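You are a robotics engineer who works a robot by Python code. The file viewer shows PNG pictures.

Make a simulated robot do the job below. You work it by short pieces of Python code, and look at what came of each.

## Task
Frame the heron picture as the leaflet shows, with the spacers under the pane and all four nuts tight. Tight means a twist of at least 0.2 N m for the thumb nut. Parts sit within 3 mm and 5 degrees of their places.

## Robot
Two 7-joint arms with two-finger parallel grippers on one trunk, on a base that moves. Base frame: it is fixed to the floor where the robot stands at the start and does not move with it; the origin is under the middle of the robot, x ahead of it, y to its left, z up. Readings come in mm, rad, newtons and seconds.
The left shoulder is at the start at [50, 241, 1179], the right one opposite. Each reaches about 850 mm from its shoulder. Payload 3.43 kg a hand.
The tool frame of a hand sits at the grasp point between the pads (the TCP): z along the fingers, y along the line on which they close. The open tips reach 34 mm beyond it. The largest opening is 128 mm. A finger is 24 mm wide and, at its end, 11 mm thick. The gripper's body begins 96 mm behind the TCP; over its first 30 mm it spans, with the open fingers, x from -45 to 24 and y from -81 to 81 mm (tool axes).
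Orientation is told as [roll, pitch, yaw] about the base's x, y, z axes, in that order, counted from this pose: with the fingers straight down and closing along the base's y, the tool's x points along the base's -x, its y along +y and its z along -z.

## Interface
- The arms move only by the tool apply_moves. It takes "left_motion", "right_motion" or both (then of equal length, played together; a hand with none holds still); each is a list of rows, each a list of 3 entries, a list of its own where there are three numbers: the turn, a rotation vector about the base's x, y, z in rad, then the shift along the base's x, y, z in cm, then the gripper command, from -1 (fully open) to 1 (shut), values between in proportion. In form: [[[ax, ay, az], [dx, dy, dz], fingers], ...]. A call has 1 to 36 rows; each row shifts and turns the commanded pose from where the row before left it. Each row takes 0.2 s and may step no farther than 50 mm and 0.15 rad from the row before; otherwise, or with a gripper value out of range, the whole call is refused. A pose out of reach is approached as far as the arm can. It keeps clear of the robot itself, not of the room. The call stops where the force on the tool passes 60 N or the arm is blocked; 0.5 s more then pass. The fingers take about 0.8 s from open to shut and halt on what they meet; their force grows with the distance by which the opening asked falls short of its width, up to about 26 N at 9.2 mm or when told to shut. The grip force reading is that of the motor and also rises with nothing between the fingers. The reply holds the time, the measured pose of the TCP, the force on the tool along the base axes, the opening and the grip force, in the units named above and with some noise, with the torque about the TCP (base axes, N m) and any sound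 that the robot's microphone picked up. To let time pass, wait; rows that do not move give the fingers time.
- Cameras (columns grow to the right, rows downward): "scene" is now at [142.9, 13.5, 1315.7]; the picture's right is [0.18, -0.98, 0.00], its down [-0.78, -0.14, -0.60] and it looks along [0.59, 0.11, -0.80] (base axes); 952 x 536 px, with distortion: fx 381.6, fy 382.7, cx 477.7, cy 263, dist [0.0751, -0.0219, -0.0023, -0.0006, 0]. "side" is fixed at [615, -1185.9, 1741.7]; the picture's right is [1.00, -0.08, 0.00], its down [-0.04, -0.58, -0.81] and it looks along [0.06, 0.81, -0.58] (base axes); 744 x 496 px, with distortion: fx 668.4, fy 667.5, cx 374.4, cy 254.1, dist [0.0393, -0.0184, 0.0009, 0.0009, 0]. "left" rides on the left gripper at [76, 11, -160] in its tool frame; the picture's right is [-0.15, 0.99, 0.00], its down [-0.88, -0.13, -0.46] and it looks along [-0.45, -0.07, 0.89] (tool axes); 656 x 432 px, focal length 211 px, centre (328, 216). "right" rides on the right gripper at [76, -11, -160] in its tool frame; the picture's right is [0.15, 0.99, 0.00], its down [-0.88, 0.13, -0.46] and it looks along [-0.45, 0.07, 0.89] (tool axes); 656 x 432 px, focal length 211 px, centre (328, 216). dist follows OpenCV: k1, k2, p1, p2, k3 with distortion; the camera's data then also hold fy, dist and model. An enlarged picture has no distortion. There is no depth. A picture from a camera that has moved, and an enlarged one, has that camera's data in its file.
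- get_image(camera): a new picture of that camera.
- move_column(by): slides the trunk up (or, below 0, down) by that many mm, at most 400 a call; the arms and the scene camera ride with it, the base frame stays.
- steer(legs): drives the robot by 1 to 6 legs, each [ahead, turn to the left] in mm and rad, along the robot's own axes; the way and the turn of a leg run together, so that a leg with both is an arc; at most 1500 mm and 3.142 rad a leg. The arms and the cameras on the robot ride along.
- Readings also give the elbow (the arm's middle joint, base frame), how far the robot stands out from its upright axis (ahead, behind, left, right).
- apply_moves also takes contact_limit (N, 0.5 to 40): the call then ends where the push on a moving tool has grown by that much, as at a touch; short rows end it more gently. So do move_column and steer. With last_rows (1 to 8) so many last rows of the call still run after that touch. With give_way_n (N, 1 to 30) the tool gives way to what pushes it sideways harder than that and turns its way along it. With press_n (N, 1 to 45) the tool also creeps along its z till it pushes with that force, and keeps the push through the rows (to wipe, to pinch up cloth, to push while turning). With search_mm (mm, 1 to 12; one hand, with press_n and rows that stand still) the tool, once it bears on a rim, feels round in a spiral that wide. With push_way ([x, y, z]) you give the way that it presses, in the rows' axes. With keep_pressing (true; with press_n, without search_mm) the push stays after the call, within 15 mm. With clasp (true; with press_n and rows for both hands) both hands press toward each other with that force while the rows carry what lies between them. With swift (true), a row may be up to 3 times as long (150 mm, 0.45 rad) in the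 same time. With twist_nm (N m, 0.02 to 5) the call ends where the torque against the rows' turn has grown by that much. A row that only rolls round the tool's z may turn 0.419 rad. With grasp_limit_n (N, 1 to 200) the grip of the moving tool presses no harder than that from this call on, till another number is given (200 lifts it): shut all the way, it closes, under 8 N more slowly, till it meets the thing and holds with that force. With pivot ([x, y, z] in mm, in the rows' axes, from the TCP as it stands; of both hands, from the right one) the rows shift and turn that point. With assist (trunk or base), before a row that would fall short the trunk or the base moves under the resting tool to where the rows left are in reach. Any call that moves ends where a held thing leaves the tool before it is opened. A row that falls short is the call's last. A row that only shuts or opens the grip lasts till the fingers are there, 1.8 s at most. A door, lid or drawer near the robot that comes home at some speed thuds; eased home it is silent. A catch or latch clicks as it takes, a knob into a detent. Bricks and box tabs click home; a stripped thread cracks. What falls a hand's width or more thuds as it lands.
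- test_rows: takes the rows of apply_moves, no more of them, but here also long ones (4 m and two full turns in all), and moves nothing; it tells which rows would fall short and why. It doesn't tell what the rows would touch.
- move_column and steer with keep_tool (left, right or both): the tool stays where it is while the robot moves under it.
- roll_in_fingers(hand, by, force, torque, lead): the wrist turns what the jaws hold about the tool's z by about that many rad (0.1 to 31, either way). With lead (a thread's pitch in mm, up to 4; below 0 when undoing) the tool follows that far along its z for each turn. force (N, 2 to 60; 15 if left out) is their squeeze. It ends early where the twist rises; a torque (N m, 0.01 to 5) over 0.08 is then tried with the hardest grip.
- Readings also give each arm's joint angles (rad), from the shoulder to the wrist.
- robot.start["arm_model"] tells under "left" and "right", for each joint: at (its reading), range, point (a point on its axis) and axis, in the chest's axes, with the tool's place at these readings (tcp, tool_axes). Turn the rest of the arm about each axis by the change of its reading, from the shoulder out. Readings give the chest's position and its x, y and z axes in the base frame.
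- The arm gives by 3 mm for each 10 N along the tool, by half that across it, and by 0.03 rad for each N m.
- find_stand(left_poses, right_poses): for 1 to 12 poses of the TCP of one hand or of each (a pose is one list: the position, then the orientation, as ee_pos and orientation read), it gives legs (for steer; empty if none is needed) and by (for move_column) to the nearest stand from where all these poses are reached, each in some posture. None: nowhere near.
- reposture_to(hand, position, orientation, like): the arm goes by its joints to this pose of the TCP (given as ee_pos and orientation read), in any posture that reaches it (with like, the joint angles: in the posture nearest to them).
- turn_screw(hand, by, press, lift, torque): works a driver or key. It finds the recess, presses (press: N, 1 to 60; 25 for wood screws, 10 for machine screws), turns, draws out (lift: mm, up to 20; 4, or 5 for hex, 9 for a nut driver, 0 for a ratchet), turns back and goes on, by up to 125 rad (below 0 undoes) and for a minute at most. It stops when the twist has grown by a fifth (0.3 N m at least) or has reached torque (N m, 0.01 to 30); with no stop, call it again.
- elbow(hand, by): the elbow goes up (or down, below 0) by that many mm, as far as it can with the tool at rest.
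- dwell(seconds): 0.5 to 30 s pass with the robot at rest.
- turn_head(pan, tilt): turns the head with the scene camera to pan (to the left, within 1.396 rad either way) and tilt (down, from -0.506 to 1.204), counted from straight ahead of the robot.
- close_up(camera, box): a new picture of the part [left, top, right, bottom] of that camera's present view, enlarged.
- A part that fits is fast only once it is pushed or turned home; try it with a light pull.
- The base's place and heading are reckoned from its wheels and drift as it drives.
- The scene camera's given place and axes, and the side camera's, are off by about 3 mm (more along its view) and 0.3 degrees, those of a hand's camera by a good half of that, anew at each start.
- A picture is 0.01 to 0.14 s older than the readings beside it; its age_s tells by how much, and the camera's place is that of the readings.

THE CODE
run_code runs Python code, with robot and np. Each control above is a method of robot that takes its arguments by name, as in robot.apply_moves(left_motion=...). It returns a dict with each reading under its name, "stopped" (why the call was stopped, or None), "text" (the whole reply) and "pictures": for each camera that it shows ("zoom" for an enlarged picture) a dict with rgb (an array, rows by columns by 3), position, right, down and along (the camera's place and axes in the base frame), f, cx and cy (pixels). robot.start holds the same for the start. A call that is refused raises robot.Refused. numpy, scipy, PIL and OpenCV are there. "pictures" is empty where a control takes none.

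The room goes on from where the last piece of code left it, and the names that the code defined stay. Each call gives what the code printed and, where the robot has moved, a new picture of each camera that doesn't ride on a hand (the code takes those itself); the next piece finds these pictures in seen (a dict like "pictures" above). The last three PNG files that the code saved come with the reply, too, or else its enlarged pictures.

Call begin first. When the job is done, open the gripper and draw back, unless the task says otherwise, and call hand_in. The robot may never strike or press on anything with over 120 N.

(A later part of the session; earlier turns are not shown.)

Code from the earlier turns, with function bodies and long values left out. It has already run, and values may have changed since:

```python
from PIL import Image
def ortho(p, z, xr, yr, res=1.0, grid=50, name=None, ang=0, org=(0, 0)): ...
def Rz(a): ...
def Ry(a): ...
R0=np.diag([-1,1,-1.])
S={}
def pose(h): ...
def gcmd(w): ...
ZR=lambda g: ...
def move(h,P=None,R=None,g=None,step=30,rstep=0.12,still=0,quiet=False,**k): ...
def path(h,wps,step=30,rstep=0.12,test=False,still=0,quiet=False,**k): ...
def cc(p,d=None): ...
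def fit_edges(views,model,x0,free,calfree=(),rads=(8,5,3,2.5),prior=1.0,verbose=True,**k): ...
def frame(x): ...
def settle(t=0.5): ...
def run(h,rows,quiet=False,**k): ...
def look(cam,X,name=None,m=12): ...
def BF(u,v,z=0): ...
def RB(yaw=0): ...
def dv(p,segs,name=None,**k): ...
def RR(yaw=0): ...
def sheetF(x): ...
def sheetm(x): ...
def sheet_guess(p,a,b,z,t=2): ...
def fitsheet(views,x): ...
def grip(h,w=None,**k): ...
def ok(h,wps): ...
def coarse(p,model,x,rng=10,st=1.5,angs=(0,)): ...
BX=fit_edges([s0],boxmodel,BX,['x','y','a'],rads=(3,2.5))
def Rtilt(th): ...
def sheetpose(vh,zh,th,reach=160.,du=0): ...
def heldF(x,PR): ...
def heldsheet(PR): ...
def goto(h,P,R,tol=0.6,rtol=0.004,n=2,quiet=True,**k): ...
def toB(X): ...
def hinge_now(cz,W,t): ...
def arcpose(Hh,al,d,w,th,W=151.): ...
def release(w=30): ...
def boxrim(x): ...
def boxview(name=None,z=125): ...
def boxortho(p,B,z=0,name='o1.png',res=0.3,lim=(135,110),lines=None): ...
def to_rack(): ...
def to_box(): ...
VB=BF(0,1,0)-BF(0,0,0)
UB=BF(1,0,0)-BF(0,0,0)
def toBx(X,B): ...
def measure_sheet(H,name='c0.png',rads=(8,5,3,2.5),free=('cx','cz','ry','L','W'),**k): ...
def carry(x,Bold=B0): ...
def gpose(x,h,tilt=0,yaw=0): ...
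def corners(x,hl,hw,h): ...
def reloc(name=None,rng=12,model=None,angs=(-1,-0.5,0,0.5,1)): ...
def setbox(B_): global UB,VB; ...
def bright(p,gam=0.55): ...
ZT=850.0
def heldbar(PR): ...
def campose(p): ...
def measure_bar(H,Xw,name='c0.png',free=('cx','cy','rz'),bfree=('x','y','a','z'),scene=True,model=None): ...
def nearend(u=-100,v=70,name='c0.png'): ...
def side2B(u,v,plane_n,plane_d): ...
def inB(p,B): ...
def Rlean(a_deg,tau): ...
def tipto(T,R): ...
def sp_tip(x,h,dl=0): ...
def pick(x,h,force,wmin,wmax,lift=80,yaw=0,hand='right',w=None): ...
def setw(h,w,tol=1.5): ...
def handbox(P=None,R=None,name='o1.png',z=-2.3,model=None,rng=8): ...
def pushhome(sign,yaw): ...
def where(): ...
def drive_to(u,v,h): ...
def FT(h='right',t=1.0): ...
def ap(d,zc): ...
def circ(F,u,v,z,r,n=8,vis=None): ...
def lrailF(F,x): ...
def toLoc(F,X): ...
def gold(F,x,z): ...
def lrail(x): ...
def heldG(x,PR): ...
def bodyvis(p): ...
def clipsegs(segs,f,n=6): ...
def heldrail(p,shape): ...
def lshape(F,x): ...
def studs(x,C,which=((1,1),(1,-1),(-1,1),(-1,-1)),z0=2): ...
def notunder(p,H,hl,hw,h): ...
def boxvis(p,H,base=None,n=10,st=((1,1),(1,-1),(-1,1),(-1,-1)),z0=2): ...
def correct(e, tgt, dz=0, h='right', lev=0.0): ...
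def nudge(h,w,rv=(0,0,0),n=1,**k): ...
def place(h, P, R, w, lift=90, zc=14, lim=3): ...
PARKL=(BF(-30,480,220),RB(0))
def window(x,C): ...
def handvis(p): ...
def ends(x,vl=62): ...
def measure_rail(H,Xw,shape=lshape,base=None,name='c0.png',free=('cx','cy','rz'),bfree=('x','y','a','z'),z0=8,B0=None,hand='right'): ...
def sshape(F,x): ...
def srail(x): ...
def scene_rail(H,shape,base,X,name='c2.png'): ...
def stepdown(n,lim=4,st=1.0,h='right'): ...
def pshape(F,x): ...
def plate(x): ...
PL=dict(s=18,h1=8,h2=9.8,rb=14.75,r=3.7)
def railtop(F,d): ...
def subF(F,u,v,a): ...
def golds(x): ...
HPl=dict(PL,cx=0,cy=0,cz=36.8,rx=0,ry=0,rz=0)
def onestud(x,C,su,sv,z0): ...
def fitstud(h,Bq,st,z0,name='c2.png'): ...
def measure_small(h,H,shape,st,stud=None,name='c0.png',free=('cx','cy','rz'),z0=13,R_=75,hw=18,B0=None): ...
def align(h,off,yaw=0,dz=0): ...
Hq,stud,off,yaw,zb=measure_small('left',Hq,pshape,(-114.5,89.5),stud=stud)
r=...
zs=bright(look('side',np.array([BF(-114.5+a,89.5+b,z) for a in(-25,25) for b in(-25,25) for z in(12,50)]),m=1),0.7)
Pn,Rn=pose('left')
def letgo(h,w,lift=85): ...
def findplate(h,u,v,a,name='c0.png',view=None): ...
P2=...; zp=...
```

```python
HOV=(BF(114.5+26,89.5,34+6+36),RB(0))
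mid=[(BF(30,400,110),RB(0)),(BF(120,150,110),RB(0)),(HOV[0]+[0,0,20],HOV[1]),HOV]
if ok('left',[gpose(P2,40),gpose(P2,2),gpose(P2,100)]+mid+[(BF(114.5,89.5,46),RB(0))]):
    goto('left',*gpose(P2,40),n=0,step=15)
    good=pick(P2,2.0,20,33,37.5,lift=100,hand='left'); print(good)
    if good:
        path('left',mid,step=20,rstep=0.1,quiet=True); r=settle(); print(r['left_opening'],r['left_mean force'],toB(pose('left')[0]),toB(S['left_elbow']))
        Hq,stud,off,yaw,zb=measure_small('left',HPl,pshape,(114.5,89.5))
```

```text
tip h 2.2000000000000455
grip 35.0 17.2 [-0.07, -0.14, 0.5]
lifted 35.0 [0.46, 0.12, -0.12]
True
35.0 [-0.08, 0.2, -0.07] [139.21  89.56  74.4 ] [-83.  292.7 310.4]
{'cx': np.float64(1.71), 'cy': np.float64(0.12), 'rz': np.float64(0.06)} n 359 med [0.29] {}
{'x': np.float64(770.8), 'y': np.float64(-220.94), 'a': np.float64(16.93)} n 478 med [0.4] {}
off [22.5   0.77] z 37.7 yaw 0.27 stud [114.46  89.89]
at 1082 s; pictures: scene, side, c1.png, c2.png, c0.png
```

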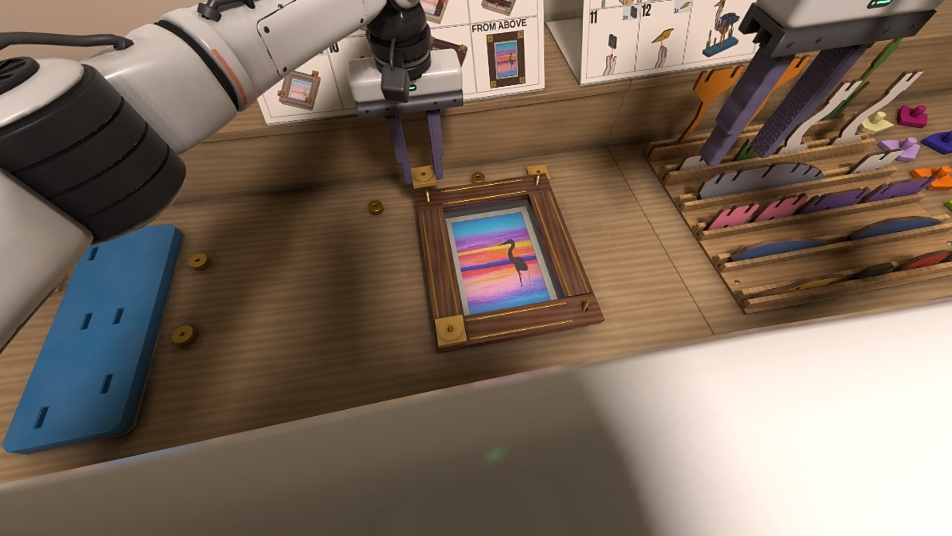

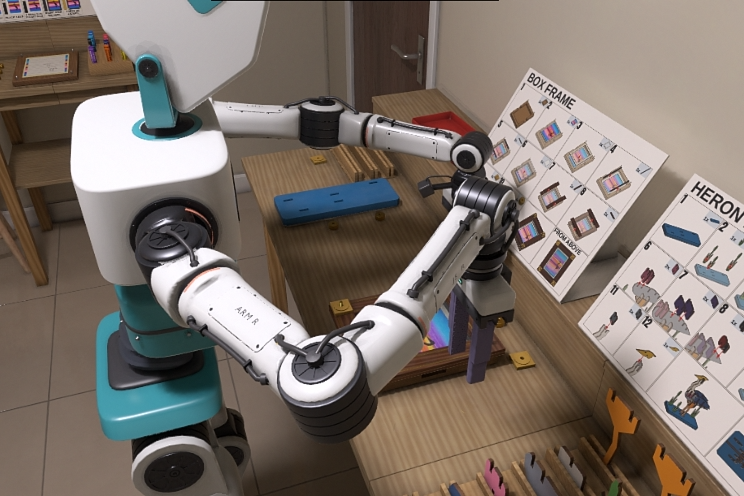

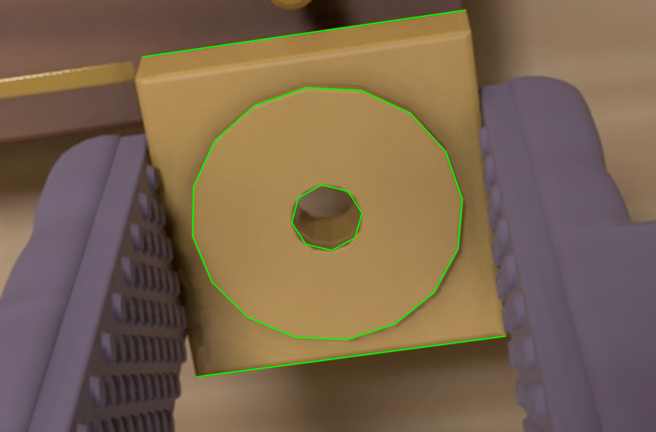

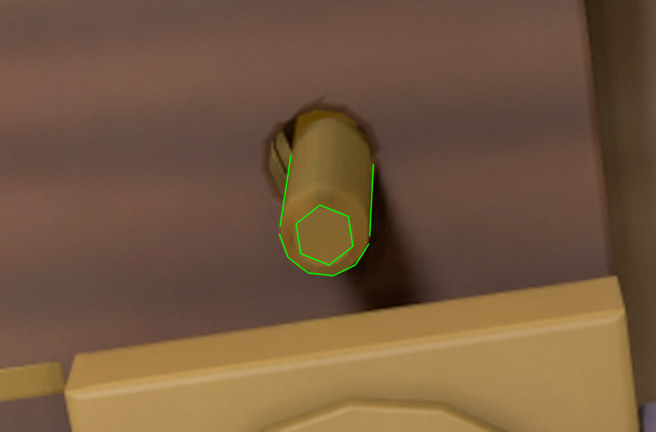

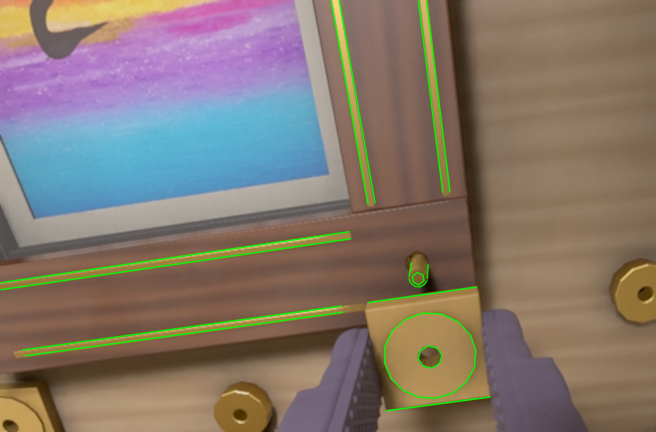

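```python
def seat_plate(h,Hq,st,stud,off,yaw,zb):
    align(h,off,yaw,dz=min(0,38-zb))
    for i in range(3):
        Hq,stud,off,yaw,zb=measure_small(h,Hq,pshape,st,stud=stud,free=())
        if np.linalg.norm(off)<0.6: break
        align(h,off,yaw if abs(yaw)>0.6 else 0)
    r=nudge(h,[0,0,-(zb-26)],n=12,contact_limit=3,quiet=True); print(*FT(h,t=0.5),toB(pose(h)[0])-[0,0,Hq['cz']])
    if not r['stopped']:
        r=nudge(h,[0,0,-18],n=18,contact_limit=3,quiet=True); print(*FT(h,t=0.5),toB(pose(h)[0])-[0,0,Hq['cz']])
    Pn,Rn=pose(h); zp=bright(look(h,np.array([Pn+Rn@[a,b,30] for a in(-28,28) for b in(-28,28)]),m=3),0.7); Image.fromarray(zp['rgb']).save('c1.png')
    zs=bright(look('scene',np.array([BF(st[0]+a,st[1]+b,z) for a in(-25,25) for b in(-25,25) for z in(12,40)]),m=1),0.7); Image.fromarray(zs['rgb']).save('c2.png')
    return toB(pose(h)[0])[2]-Hq['cz']
seat_plate('left',Hq,(114.5,89.5),stud,off,yaw,zb)
```

```text
{'x': np.float64(771.49), 'y': np.float64(-220.5), 'a': np.float64(16.95)} n 496 med [0.57] {}
off [-0.99  0.62] z 38.1 yaw 0.29 stud [114.46  89.89]
{'x': np.float64(771.58), 'y': np.float64(-220.45), 'a': np.float64(16.9)} n 498 med [0.48] {}
off [0.1  0.24] z 37.6 yaw 0.32 stud [114.46  89.89]
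[ 0.25 -0.   -0.08] [-0.03 -0.    0.  ] [118.48  88.89  26.6 ]
  >> ["stopped in row 15 (left hand): the force on the tool changed by as much as was asked; the commanded pose now lies on the row's line, as far along as the tool got"]
t 1091.3 stop: stopped in row 15 (left hand): the force on the tool changed by as much as was asked; the commanded pose now lies on the row's line, as far along as the tool got | pos [856.4, -101.5, 929.4] ori [-0.007, -0.003, 0.301] F [0.4, 0.9, 0.5] T [0.04, 0.03, 0.03] open 35.0 gf 17.8
[0.02 0.14 0.04] [-0.    0.02  0.03] [118.14  88.15  14.2 ]
at 1092 s; pictures: scene, side, c0.png, c1.png, c2.png
```

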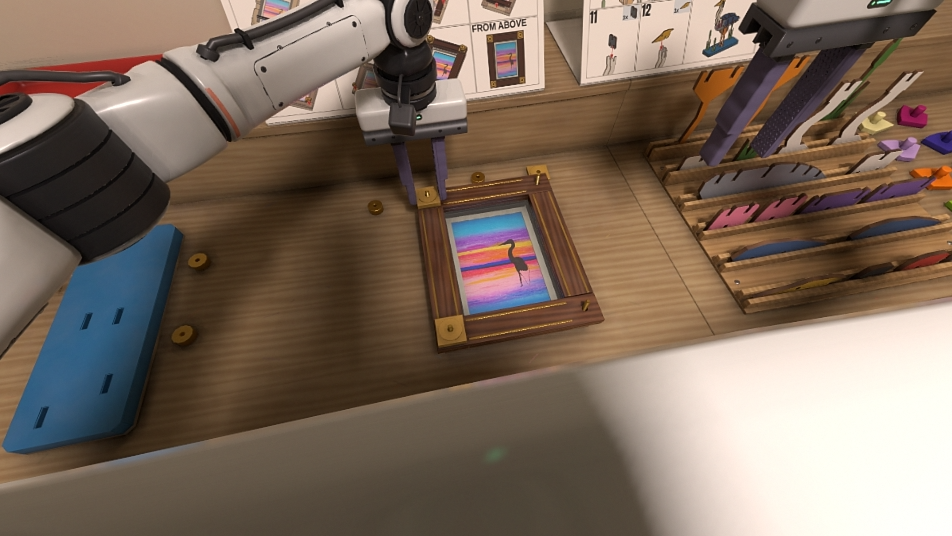

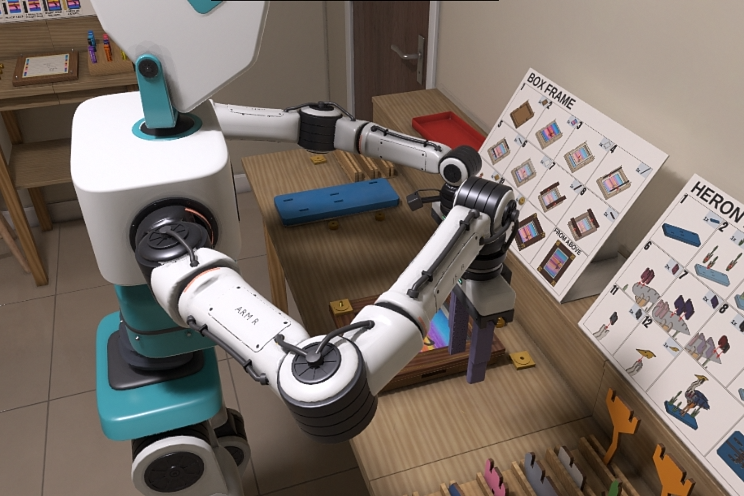

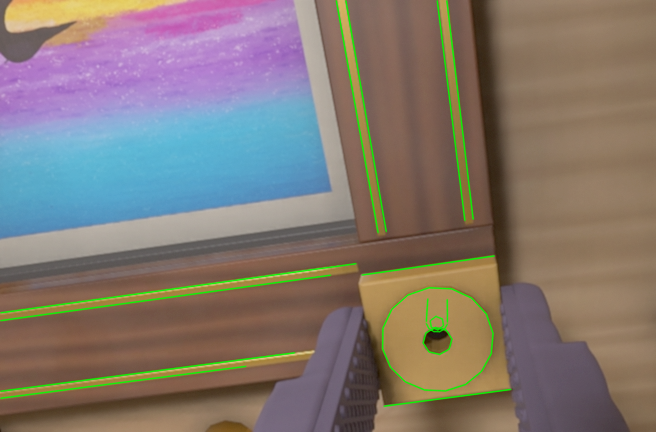

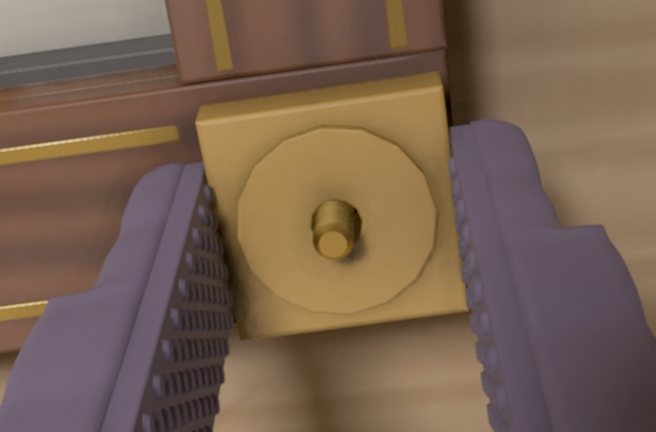

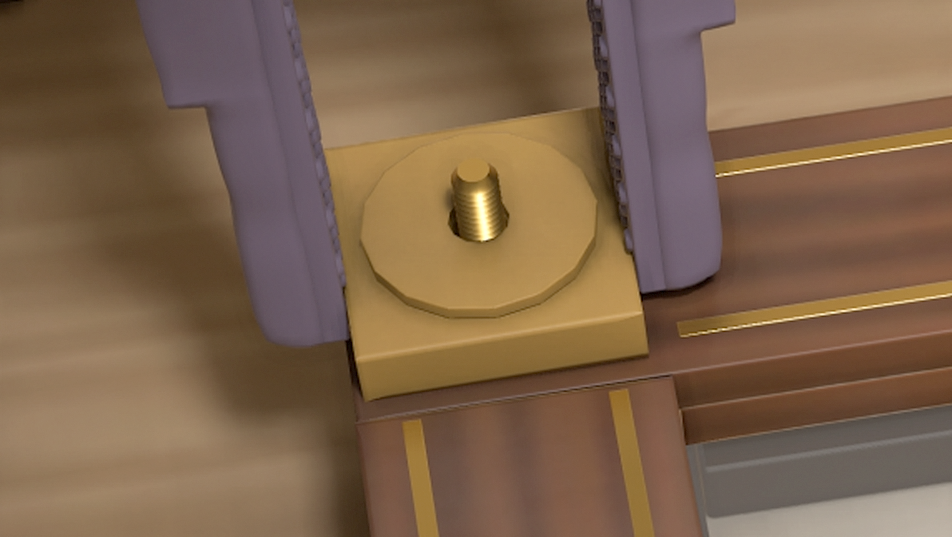

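```python
if letgo('left',46):
    wps=[(BF(40,300,140),RB(0)),(BF(20,700,130),RB(0.1)),(BF(37,781,70),RB(np.radians(6)))]
    if ok('left',wps):
        path('left',wps,step=25,quiet=True); setw('left',52); settle()
        P3=findplate('left',27,781,6)
        STG=(BF(-20,185,ZT-BX['z']+34+2),RB(0))
        mid=[(BF(0,450,100),RB(0)),(STG[0]+[0,0,90],STG[1])]
        if np.linalg.norm(toB(frame(P3)(0,0,0))[:2]-[27,781])<5 and ok('left',[gpose(P3,40),gpose(P3,2),gpose(P3,100)]+mid+[STG]):
            goto('left',*gpose(P3,40),n=0,step=15)
            good=pick(P3,2.0,20,33,37.5,lift=95,hand='left'); print(good)
            if good:
                path('left',mid,step=20,quiet=True)
                if S['left_opening']>33: place('left',*STG,50,lift=110)
```

```text
{'x': np.float64(564.05), 'y': np.float64(532.52), 'a': np.float64(23.29)} n 235 med [0.34] {}
[ 27.22 780.39 -28.4 ] 6.016993349825512
tip h 2.5
grip 35.0 18.2 [0.23, -0.1, 0.21]
lifted 35.0 [-0.38, -0.1, -0.28]
True
  >> ["stopped in row 12 (left hand): the force on the tool changed by as much as was asked; the commanded pose now lies on the row's line, as far along as the tool got"]
t 1127.1 stop: stopped in row 12 (left hand): the force on the tool changed by as much as was asked; the commanded pose now lies on the row's line, as far along as the tool got | pos [695.7, -51.0, 886.5] ori [0.002, 0.001, 0.304] F [0.1, -0.2, 0.3] T [0.0, -0.01, -0.01] open 35.0 gf 18.2
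tip h 2.5 [-0.15, 0.0, 0.66]
at 1132 s; pictures: scene, side, c0.png
```

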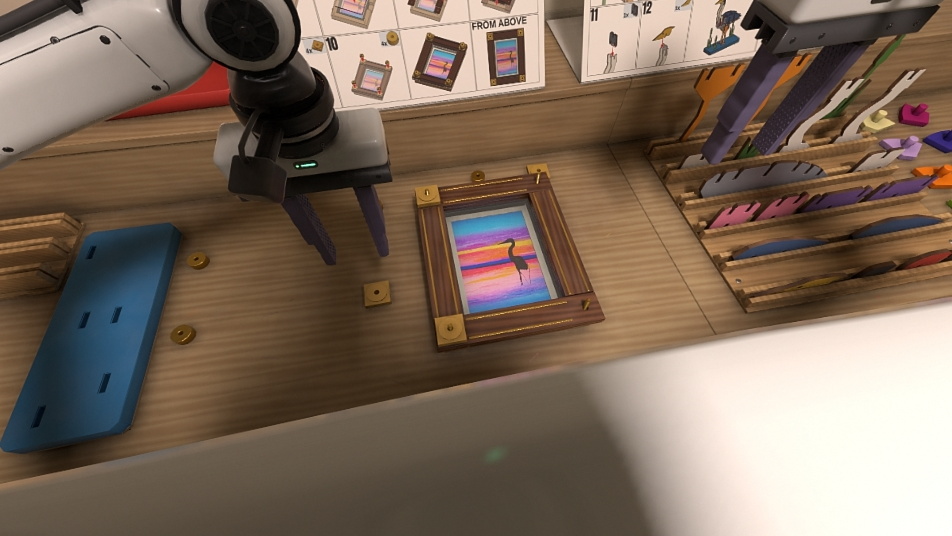

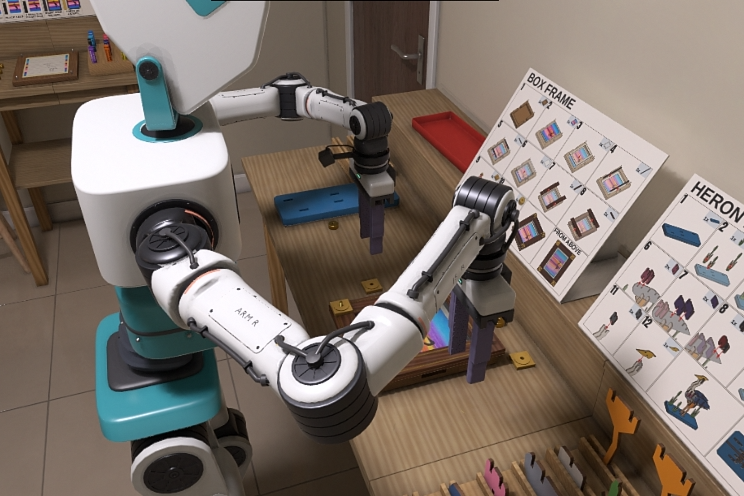

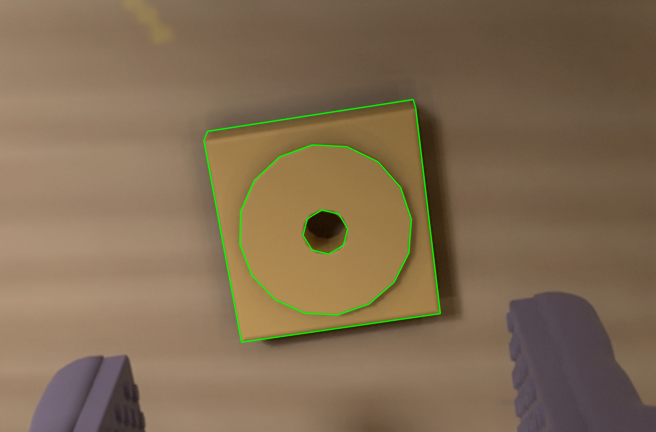

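```python
if ok('left',[PARKL]): move('left',*PARKL,step=30,quiet=True)
wps=[(BF(-20,0,150),RB(0)),(BF(-10,185,110),RB(0)),(BF(-10,185,70),RB(0))]
HOV=(BF(-114.5+27,-89.5,34+6+36),RB(0)); mid=[(BF(-40,0,110),RB(0)),(HOV[0]+[0,0,20],HOV[1]),HOV]
if ok('right',wps):
    path('right',wps,step=25,quiet=True); setw('right',52); settle()
    P3=findplate('right',-20,185,0,name='c3.png')
    if np.linalg.norm(toB(frame(P3)(0,0,0))[:2]-[-20,185])<6 and ok('right',[gpose(P3,40),gpose(P3,2),gpose(P3,100)]+mid+[(BF(-114.5,-89.5,46),RB(0))]):
        goto('right',*gpose(P3,40),n=0,step=15)
        good=pick(P3,2.5,20,33,37.5,lift=100); print(good)
        if good:
            path('right',mid,step=20,rstep=0.1,quiet=True); r=settle(); print(r['right_opening'],r['right_mean force'],toB(pose('right')[0]))
            Hq,stud,off,yaw,zb=measure_small('right',HPl,pshape,(-114.5,-89.5))
```

```text
{'x': np.float64(695.32), 'y': np.float64(-48.66), 'a': np.float64(18.78)} n 235 med [0.89] {}
[-19.98 186.43 -28.4 ] 1.5036723214130063
tip h 3.7000000000000455
grip 35.0 17.3 [0.25, -0.36, 0.27]
lifted 35.0 [-0.1, 0.21, -0.18]
True
35.0 [0.18, -0.19, 0.08] [-87.19 -89.91  77.3 ]
{'cx': np.float64(-0.44), 'cy': np.float64(0.84), 'rz': np.float64(-0.19)} n 350 med [1.23] {}
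{'x': np.float64(767.35), 'y': np.float64(-220.94), 'a': np.float64(17.06)} n 329 med [0.14] {}
off [29.8  -0.07] z 39.7 yaw 0.54 stud [-113.97  -90.06]
at 1158 s; pictures: scene, side, c1.png, c2.png, c0.png
```

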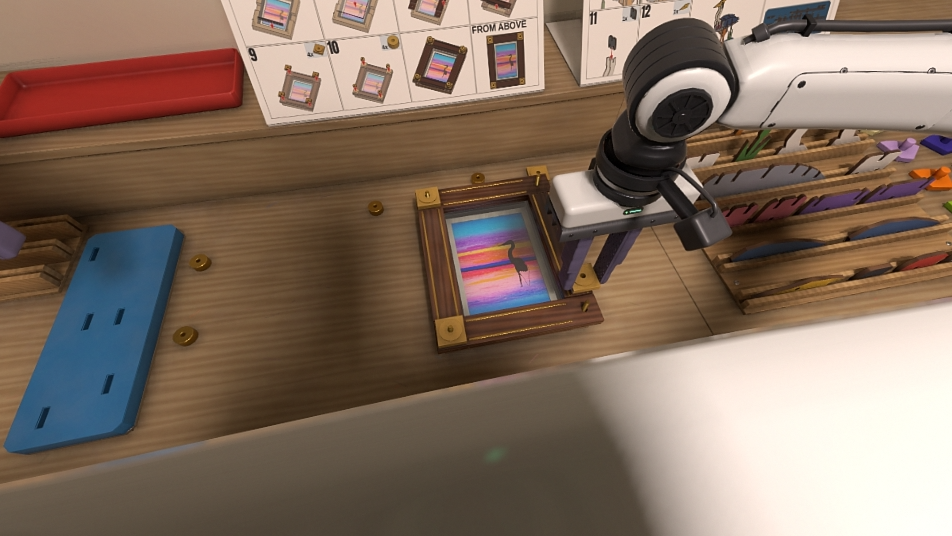

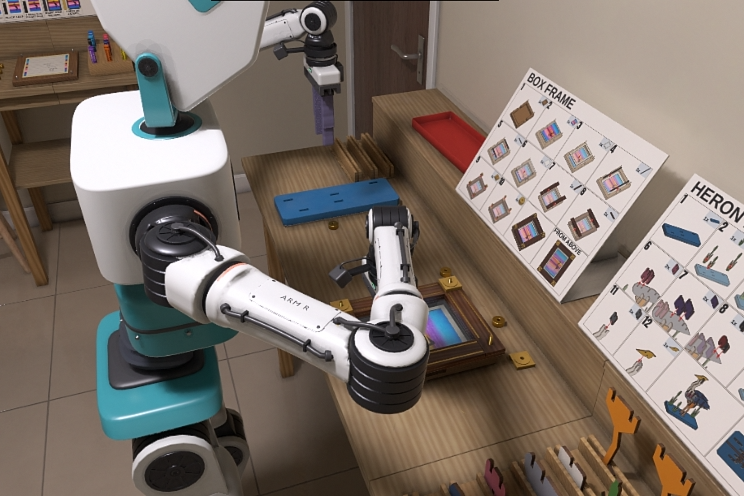

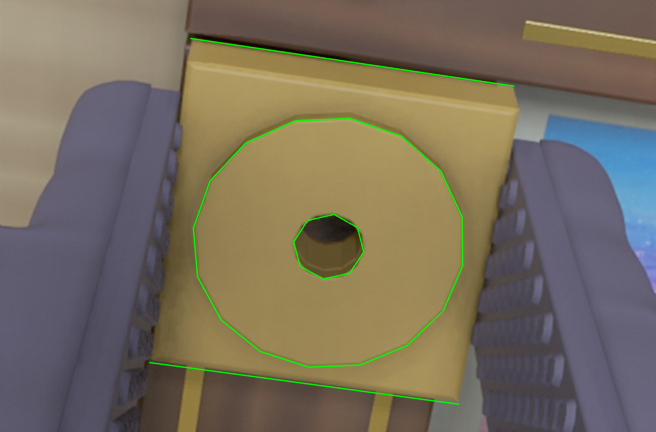

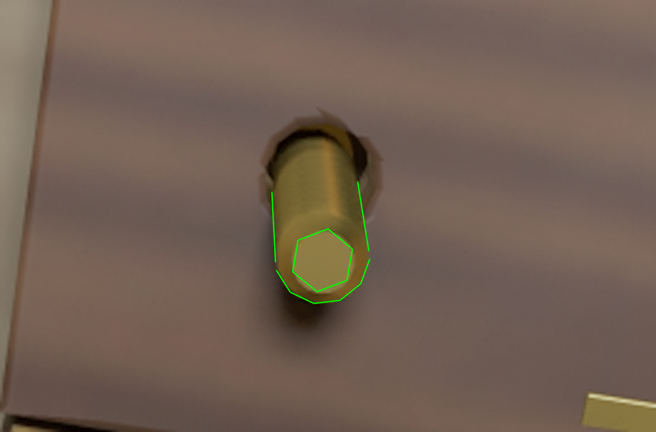

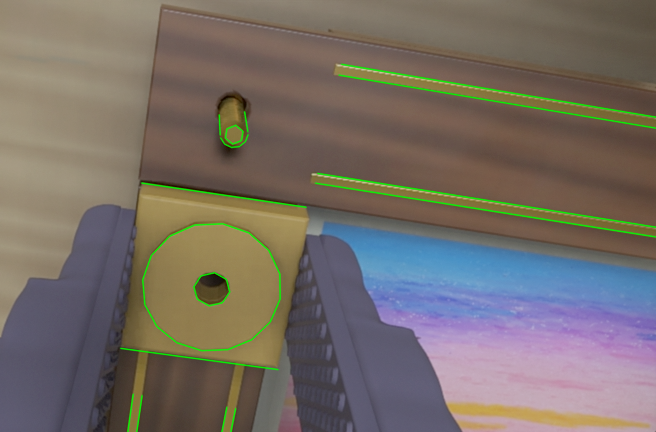

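```python
Hq,stud,off,yaw,zb=measure_small('right',Hq,pshape,(-114.5,-89.5),free=('cx','cy','rz','cz'))
seat_plate('right',Hq,(-114.5,-89.5),stud,off,yaw,zb)
```

```text
{'cx': np.float64(-1.12), 'cy': np.float64(0.98), 'rz': np.float64(-0.17), 'cz': np.float64(38.86)} n 359 med [0.21] {}
{'x': np.float64(767.35), 'y': np.float64(-220.95), 'a': np.float64(17.06)} n 329 med [0.13] {}
off [30.47  0.08] z 37.7 yaw 0.53 stud [-113.97  -90.06]
{'x': np.float64(768.27), 'y': np.float64(-220.11), 'a': np.float64(16.95)} n 381 med [0.34] {}
off [0.24 0.02] z 38.7 yaw 0.04 stud [-113.97  -90.06]
[ 0.1  -0.11 -0.22] [-0.03 -0.02  0.01] [-115.52  -90.11   26.04]
  >> ["stopped in row 15 (right hand): the force on the tool changed by as much as was asked; the commanded pose now lies on the row's line, as far along as the tool got"]
t 1166.4 stop: stopped in row 15 (right hand): the force on the tool changed by as much as was asked; the commanded pose now lies on the row's line, as far along as the tool got | pos [684.9, -341.4, 930.2] ori [0.003, 0.003, 0.293] F [-0.1, 1.0, 1.8] T [-0.04, -0.02, -0.01] open 35.0 gf 17.3
[ 0.05 -0.21  0.72] [-0.03 -0.    0.  ] [-116.76  -90.04   12.94]
at 1167 s; pictures: scene, side, c0.png, c1.png, c2.png
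```

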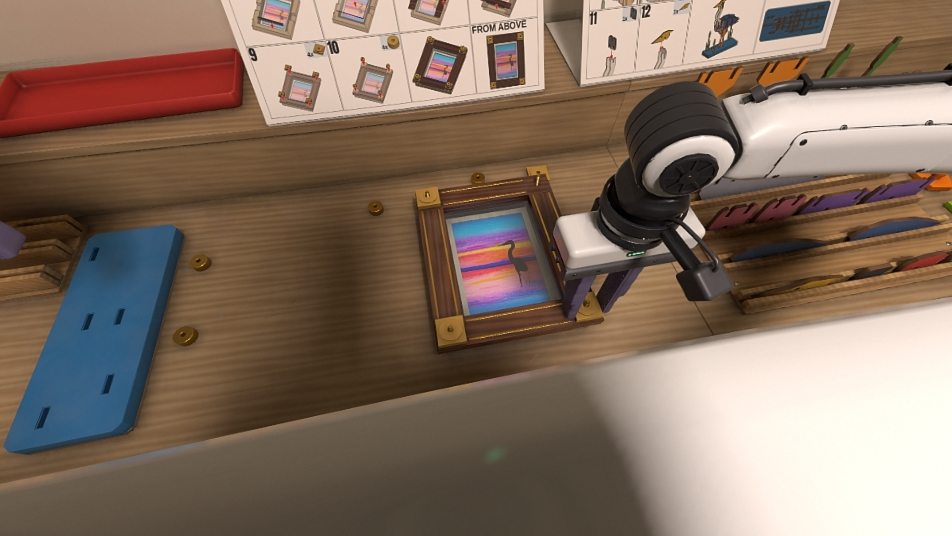

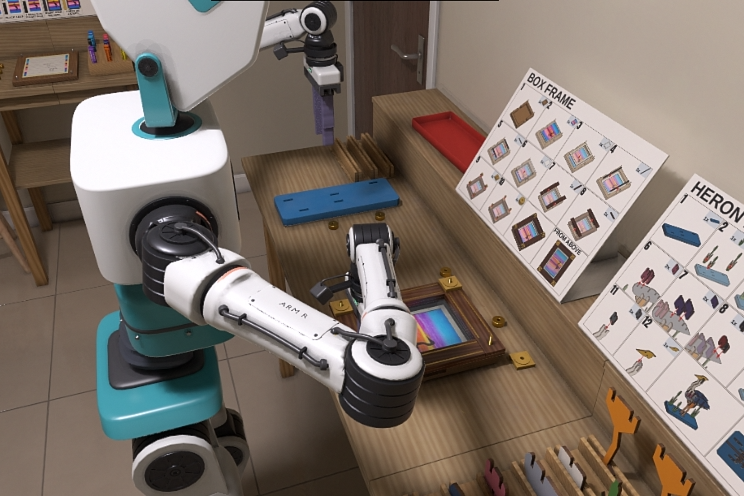

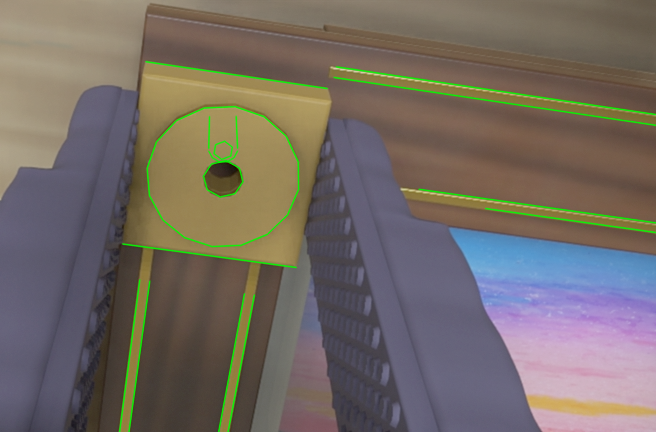

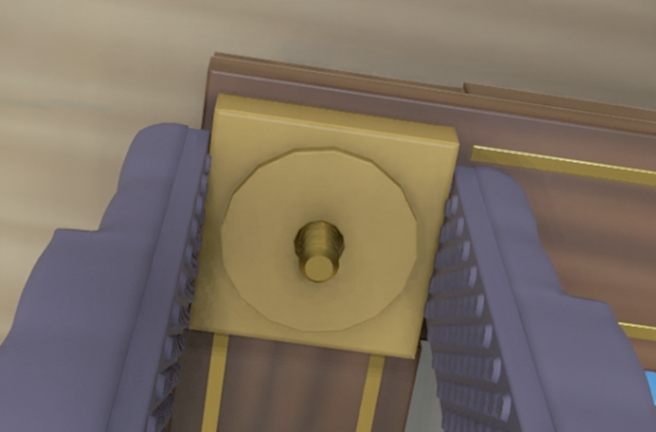

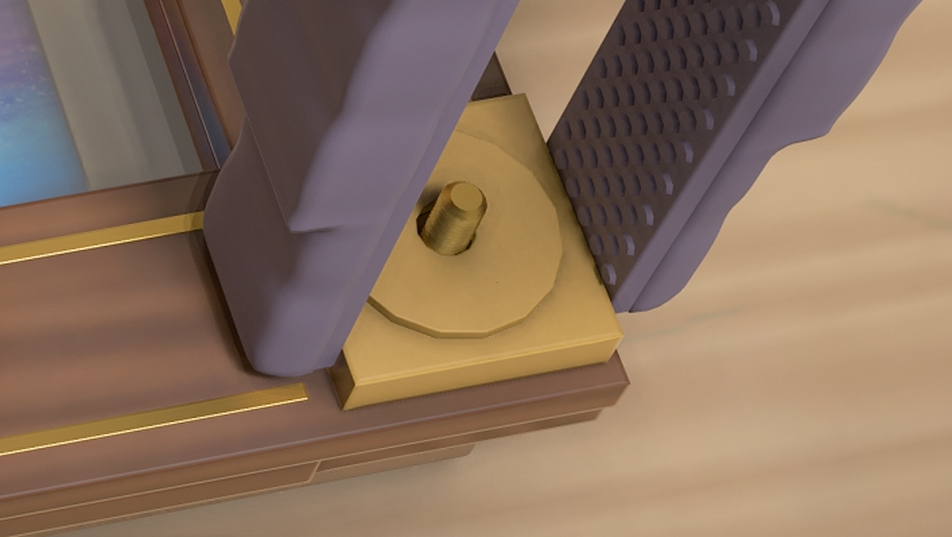

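```python
def Rback(a_deg,tau_deg): return Rz(np.radians(a_deg))@Ry(-np.radians(tau_deg))@R0
if letgo('right',46):
    Rv=Rback(BX['a']-8,6); print(toB(BF(0,0,0)+Rv[:,2]))
    wps=[(BF(60,-100,130),Rv),(tipto(BF(165,-109,62),Rv),Rv)]
    if ok('right',wps):
        path('right',wps,step=20,quiet=True); setw('right',52); settle()
        p=bright(look('right',np.array([BF(170+a,-109+b,-20) for a in(-45,50) for b in(-45,45)]),m=1),0.7); Image.fromarray(p['rgb']).save('c1.png')
        ortho(cc(p),ZT+8,(125,225),(-160,-60),res=0.2,grid=10,name='c2.png',ang=np.radians(BX['a']),org=(BX['x'],BX['y']))
        zs=look('side',np.array([BF(u,v,z) for u in(100,240) for v in(-150,-70) for z in(-28,260)]),m=4); Image.fromarray(zs['rgb']).save('c0.png')
```

```text
[ 0.1  -0.01 -0.99]
at 1176 s; pictures: scene, side, c1.png, c2.png, c0.png
```

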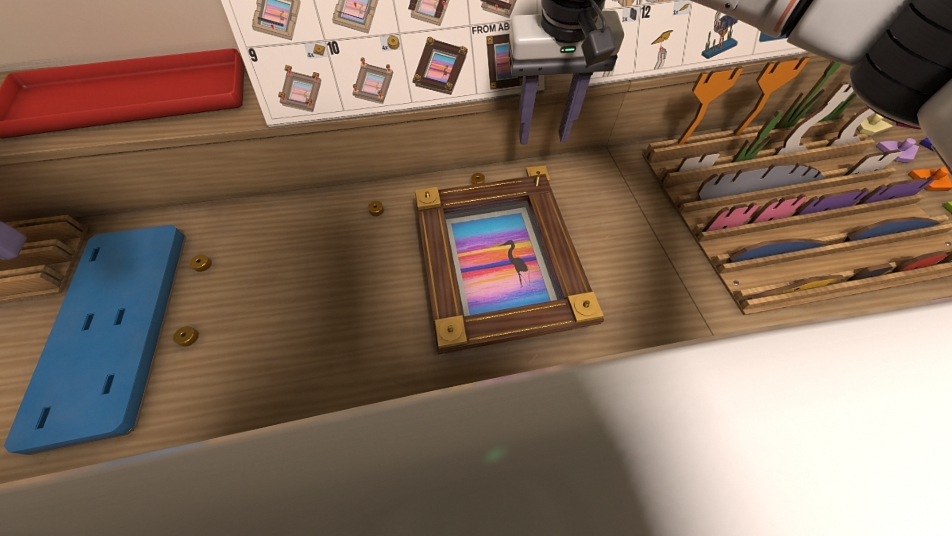

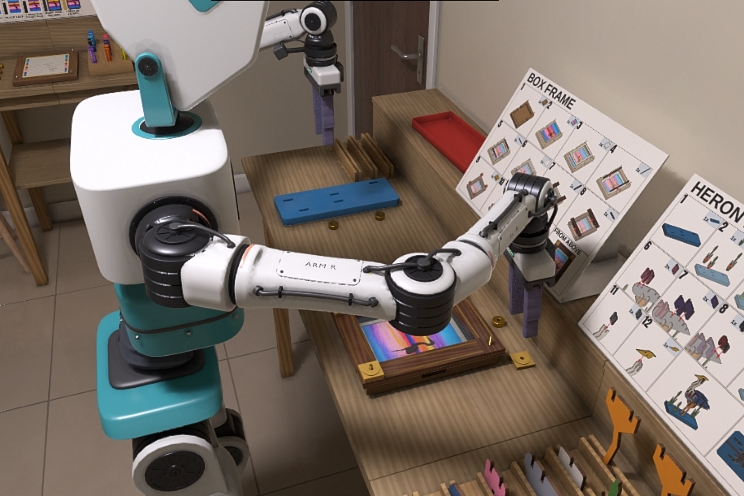

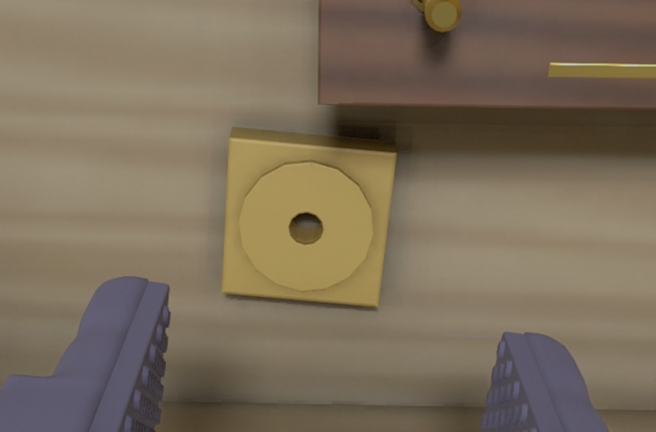

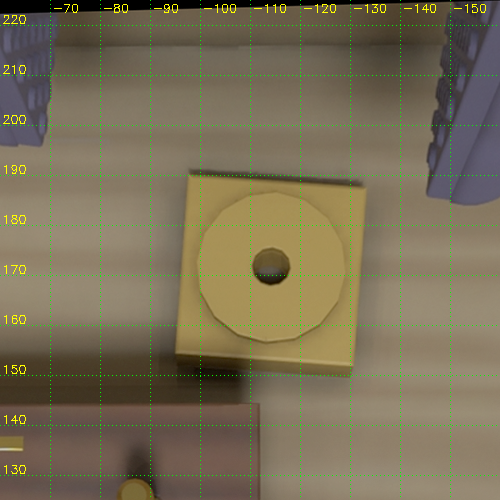

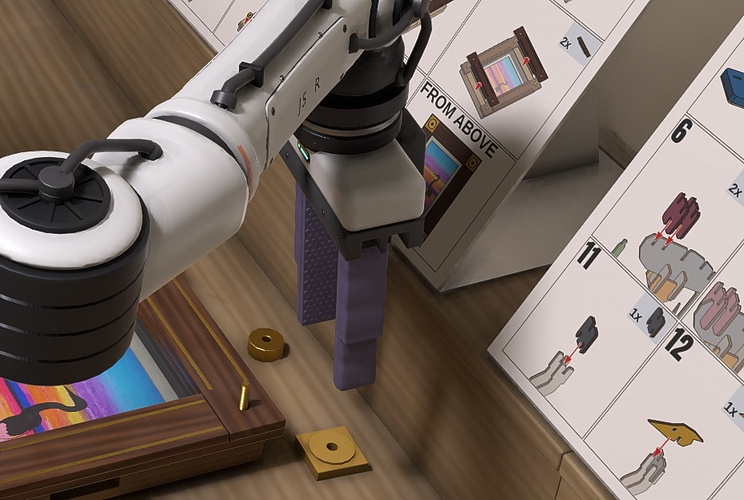

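```python
def pickR(h,T,R,force,wmin,wmax,lift=90,zc=13):
    # T: place of the middle between the fingertips
    P=tipto(T,R); goto(h,P+[0,0,zc],R,n=1,step=8,contact_limit=6)
    if S['stopped']: return False
    r=move(h,P,R,step=1.2,contact_limit=3,quiet=True); r=settle(); Pn,Rn=pose(h); dz=(Pn+Rn[:,2]*34)[2]-T[2]; print('tip above aim',dz,r[h+'_mean force'])
    if dz>2.5: print('early contact'); return False
    r=grip(h,grasp_limit_n=force,quiet=True); r=settle(); print('grip',r[h+'_opening'],r[h+'_gripper_force'],r[h+'_mean force'])
    if not wmin<r[h+'_opening']<wmax: return False
    nudge(h,[0,0,12],n=3,quiet=True); nudge(h,[0,0,lift-12],n=7,quiet=True); r=settle(); print('lifted',r[h+'_opening'],r[h+'_mean force']); return wmin<r[h+'_opening']<wmax
P4=findplate('right',171,-114,-4,name='c3.png')
Rg=Rback(P4['a'],6); T=frame(P4)(0,0,3.0); Rp=Rback(BX['a'],6)
HOV=(tipto(BF(114.5+26,-89.5,34+6+3),Rp),Rp)
if ok('right',[(tipto(T+[0,0,60],Rg),Rg),(tipto(T,Rg),Rg),(tipto(T+[0,0,90],Rg),Rg),HOV]):
    goto('right',tipto(T+[0,0,70],Rg),Rg,n=0,step=10)
    good=pickR('right',T,Rg,20,33,37.5,lift=85); print(good)
    if good:
        path('right',[(HOV[0]+[0,0,12],Rp),HOV],step=10,quiet=True); r=settle(); print(r['right_opening'],r['right_mean force'],toB(pose('right')[0]))
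        Hq,stud,off,yaw,zb=measure_small('right',dict(HPl,ry=6,cz=37.5,cx=0.3),pshape,(114.5,-89.5),free=('cx','cy','rz','cz'))
```

```text
{'x': np.float64(967.01), 'y': np.float64(-278.91), 'a': np.float64(13.74)} n 258 med [0.88] {}
[ 171.09 -114.09  -28.4 ] -3.5331359165963967
tip above aim 0.7839768597656303 [0.14, -0.51, 0.19]
grip 34.8 17.9 [0.15, -0.01, -0.26]
lifted 34.8 [-0.18, -0.1, 0.12]
True
34.8 [-0.31, 0.22, -0.07] [137.09 -89.38  76.3 ]
{'cx': np.float64(0.29), 'cy': np.float64(0.97), 'rz': np.float64(-0.61), 'cz': np.float64(39.96)} n 339 med [0.39] {}
{'x': np.float64(770.89), 'y': np.float64(-221.88), 'a': np.float64(17.39)} n 490 med [0.42] {}
off [26.74  2.82] z 36.8 yaw 0.17 stud [113.44 -89.23]
at 1192 s; pictures: scene, side, c1.png, c2.png, c0.png
```

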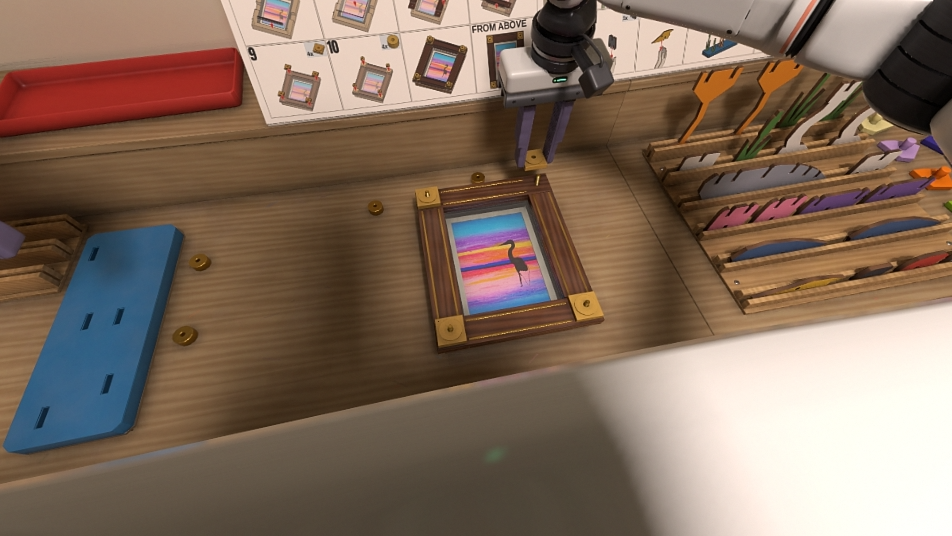

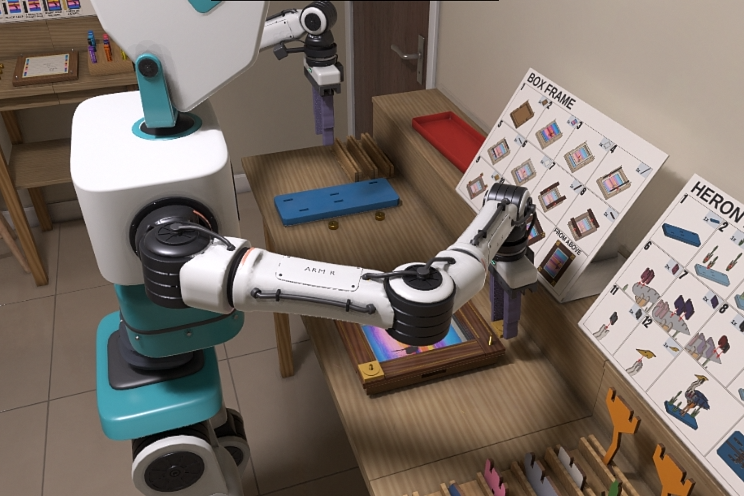

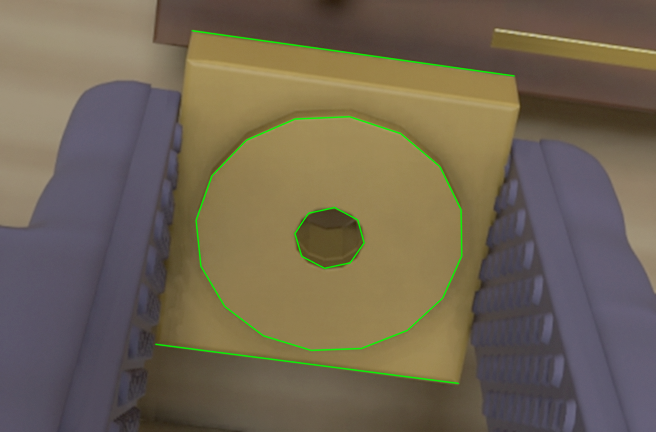

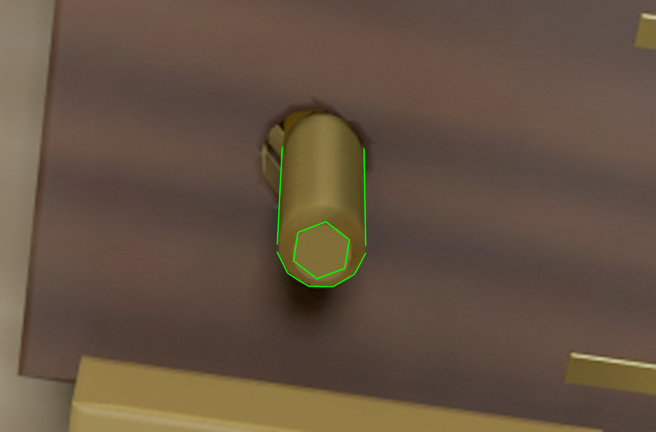

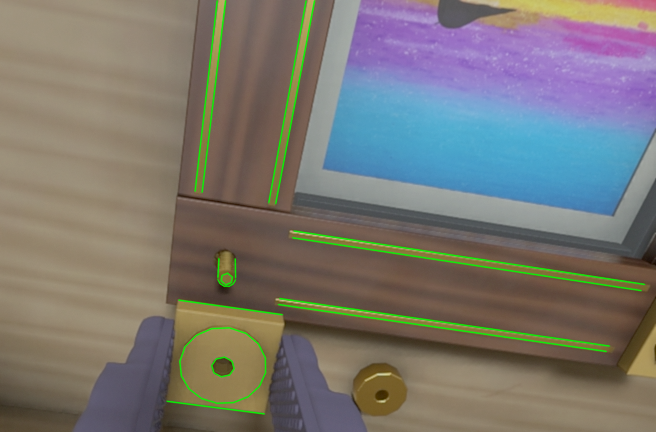

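```python
nudge('right',[0,0,1.5],quiet=True)
seat_plate('right',Hq,(114.5,-89.5),stud,off,yaw,38.0)
```

```text
{'x': np.float64(770.3), 'y': np.float64(-222.12), 'a': np.float64(17.47)} n 515 med [0.44] {}
off [ 0.37 -0.48] z 37.5 yaw 0.18 stud [113.44 -89.23]
{'x': np.float64(770.33), 'y': np.float64(-222.55), 'a': np.float64(17.44)} n 516 med [0.43] {}
off [-0.6  -0.27] z 37.4 yaw 0.2 stud [113.44 -89.23]
{'x': np.float64(769.68), 'y': np.float64(-221.8), 'a': np.float64(17.4)} n 513 med [0.49] {}
off [ 0.17 -0.49] z 37.9 yaw 0.2 stud [113.44 -89.23]
[-0.71 -0.37  0.06] [0.03 0.01 0.03] [109.74 -91.77  25.74]
  >> ["stopped in row 16 (right hand): the force on the tool changed by as much as was asked; the commanded pose now lies on the row's line, as far along as the tool got"]
t 1203.0 stop: stopped in row 16 (right hand): the force on the tool changed by as much as was asked; the commanded pose now lies on the row's line, as far along as the tool got | pos [901.3, -275.2, 930.4] ori [0.003, -0.105, 0.297] F [0.4, 0.0, 0.3] T [-0.03, 0.04, -0.01] open 34.8 gf 17.3
[ 0.15 -0.23  0.55] [-0.01 -0.05  0.01] [109.45 -91.04  12.04]
at 1203 s; pictures: scene, side, c0.png, c1.png, c2.png
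```

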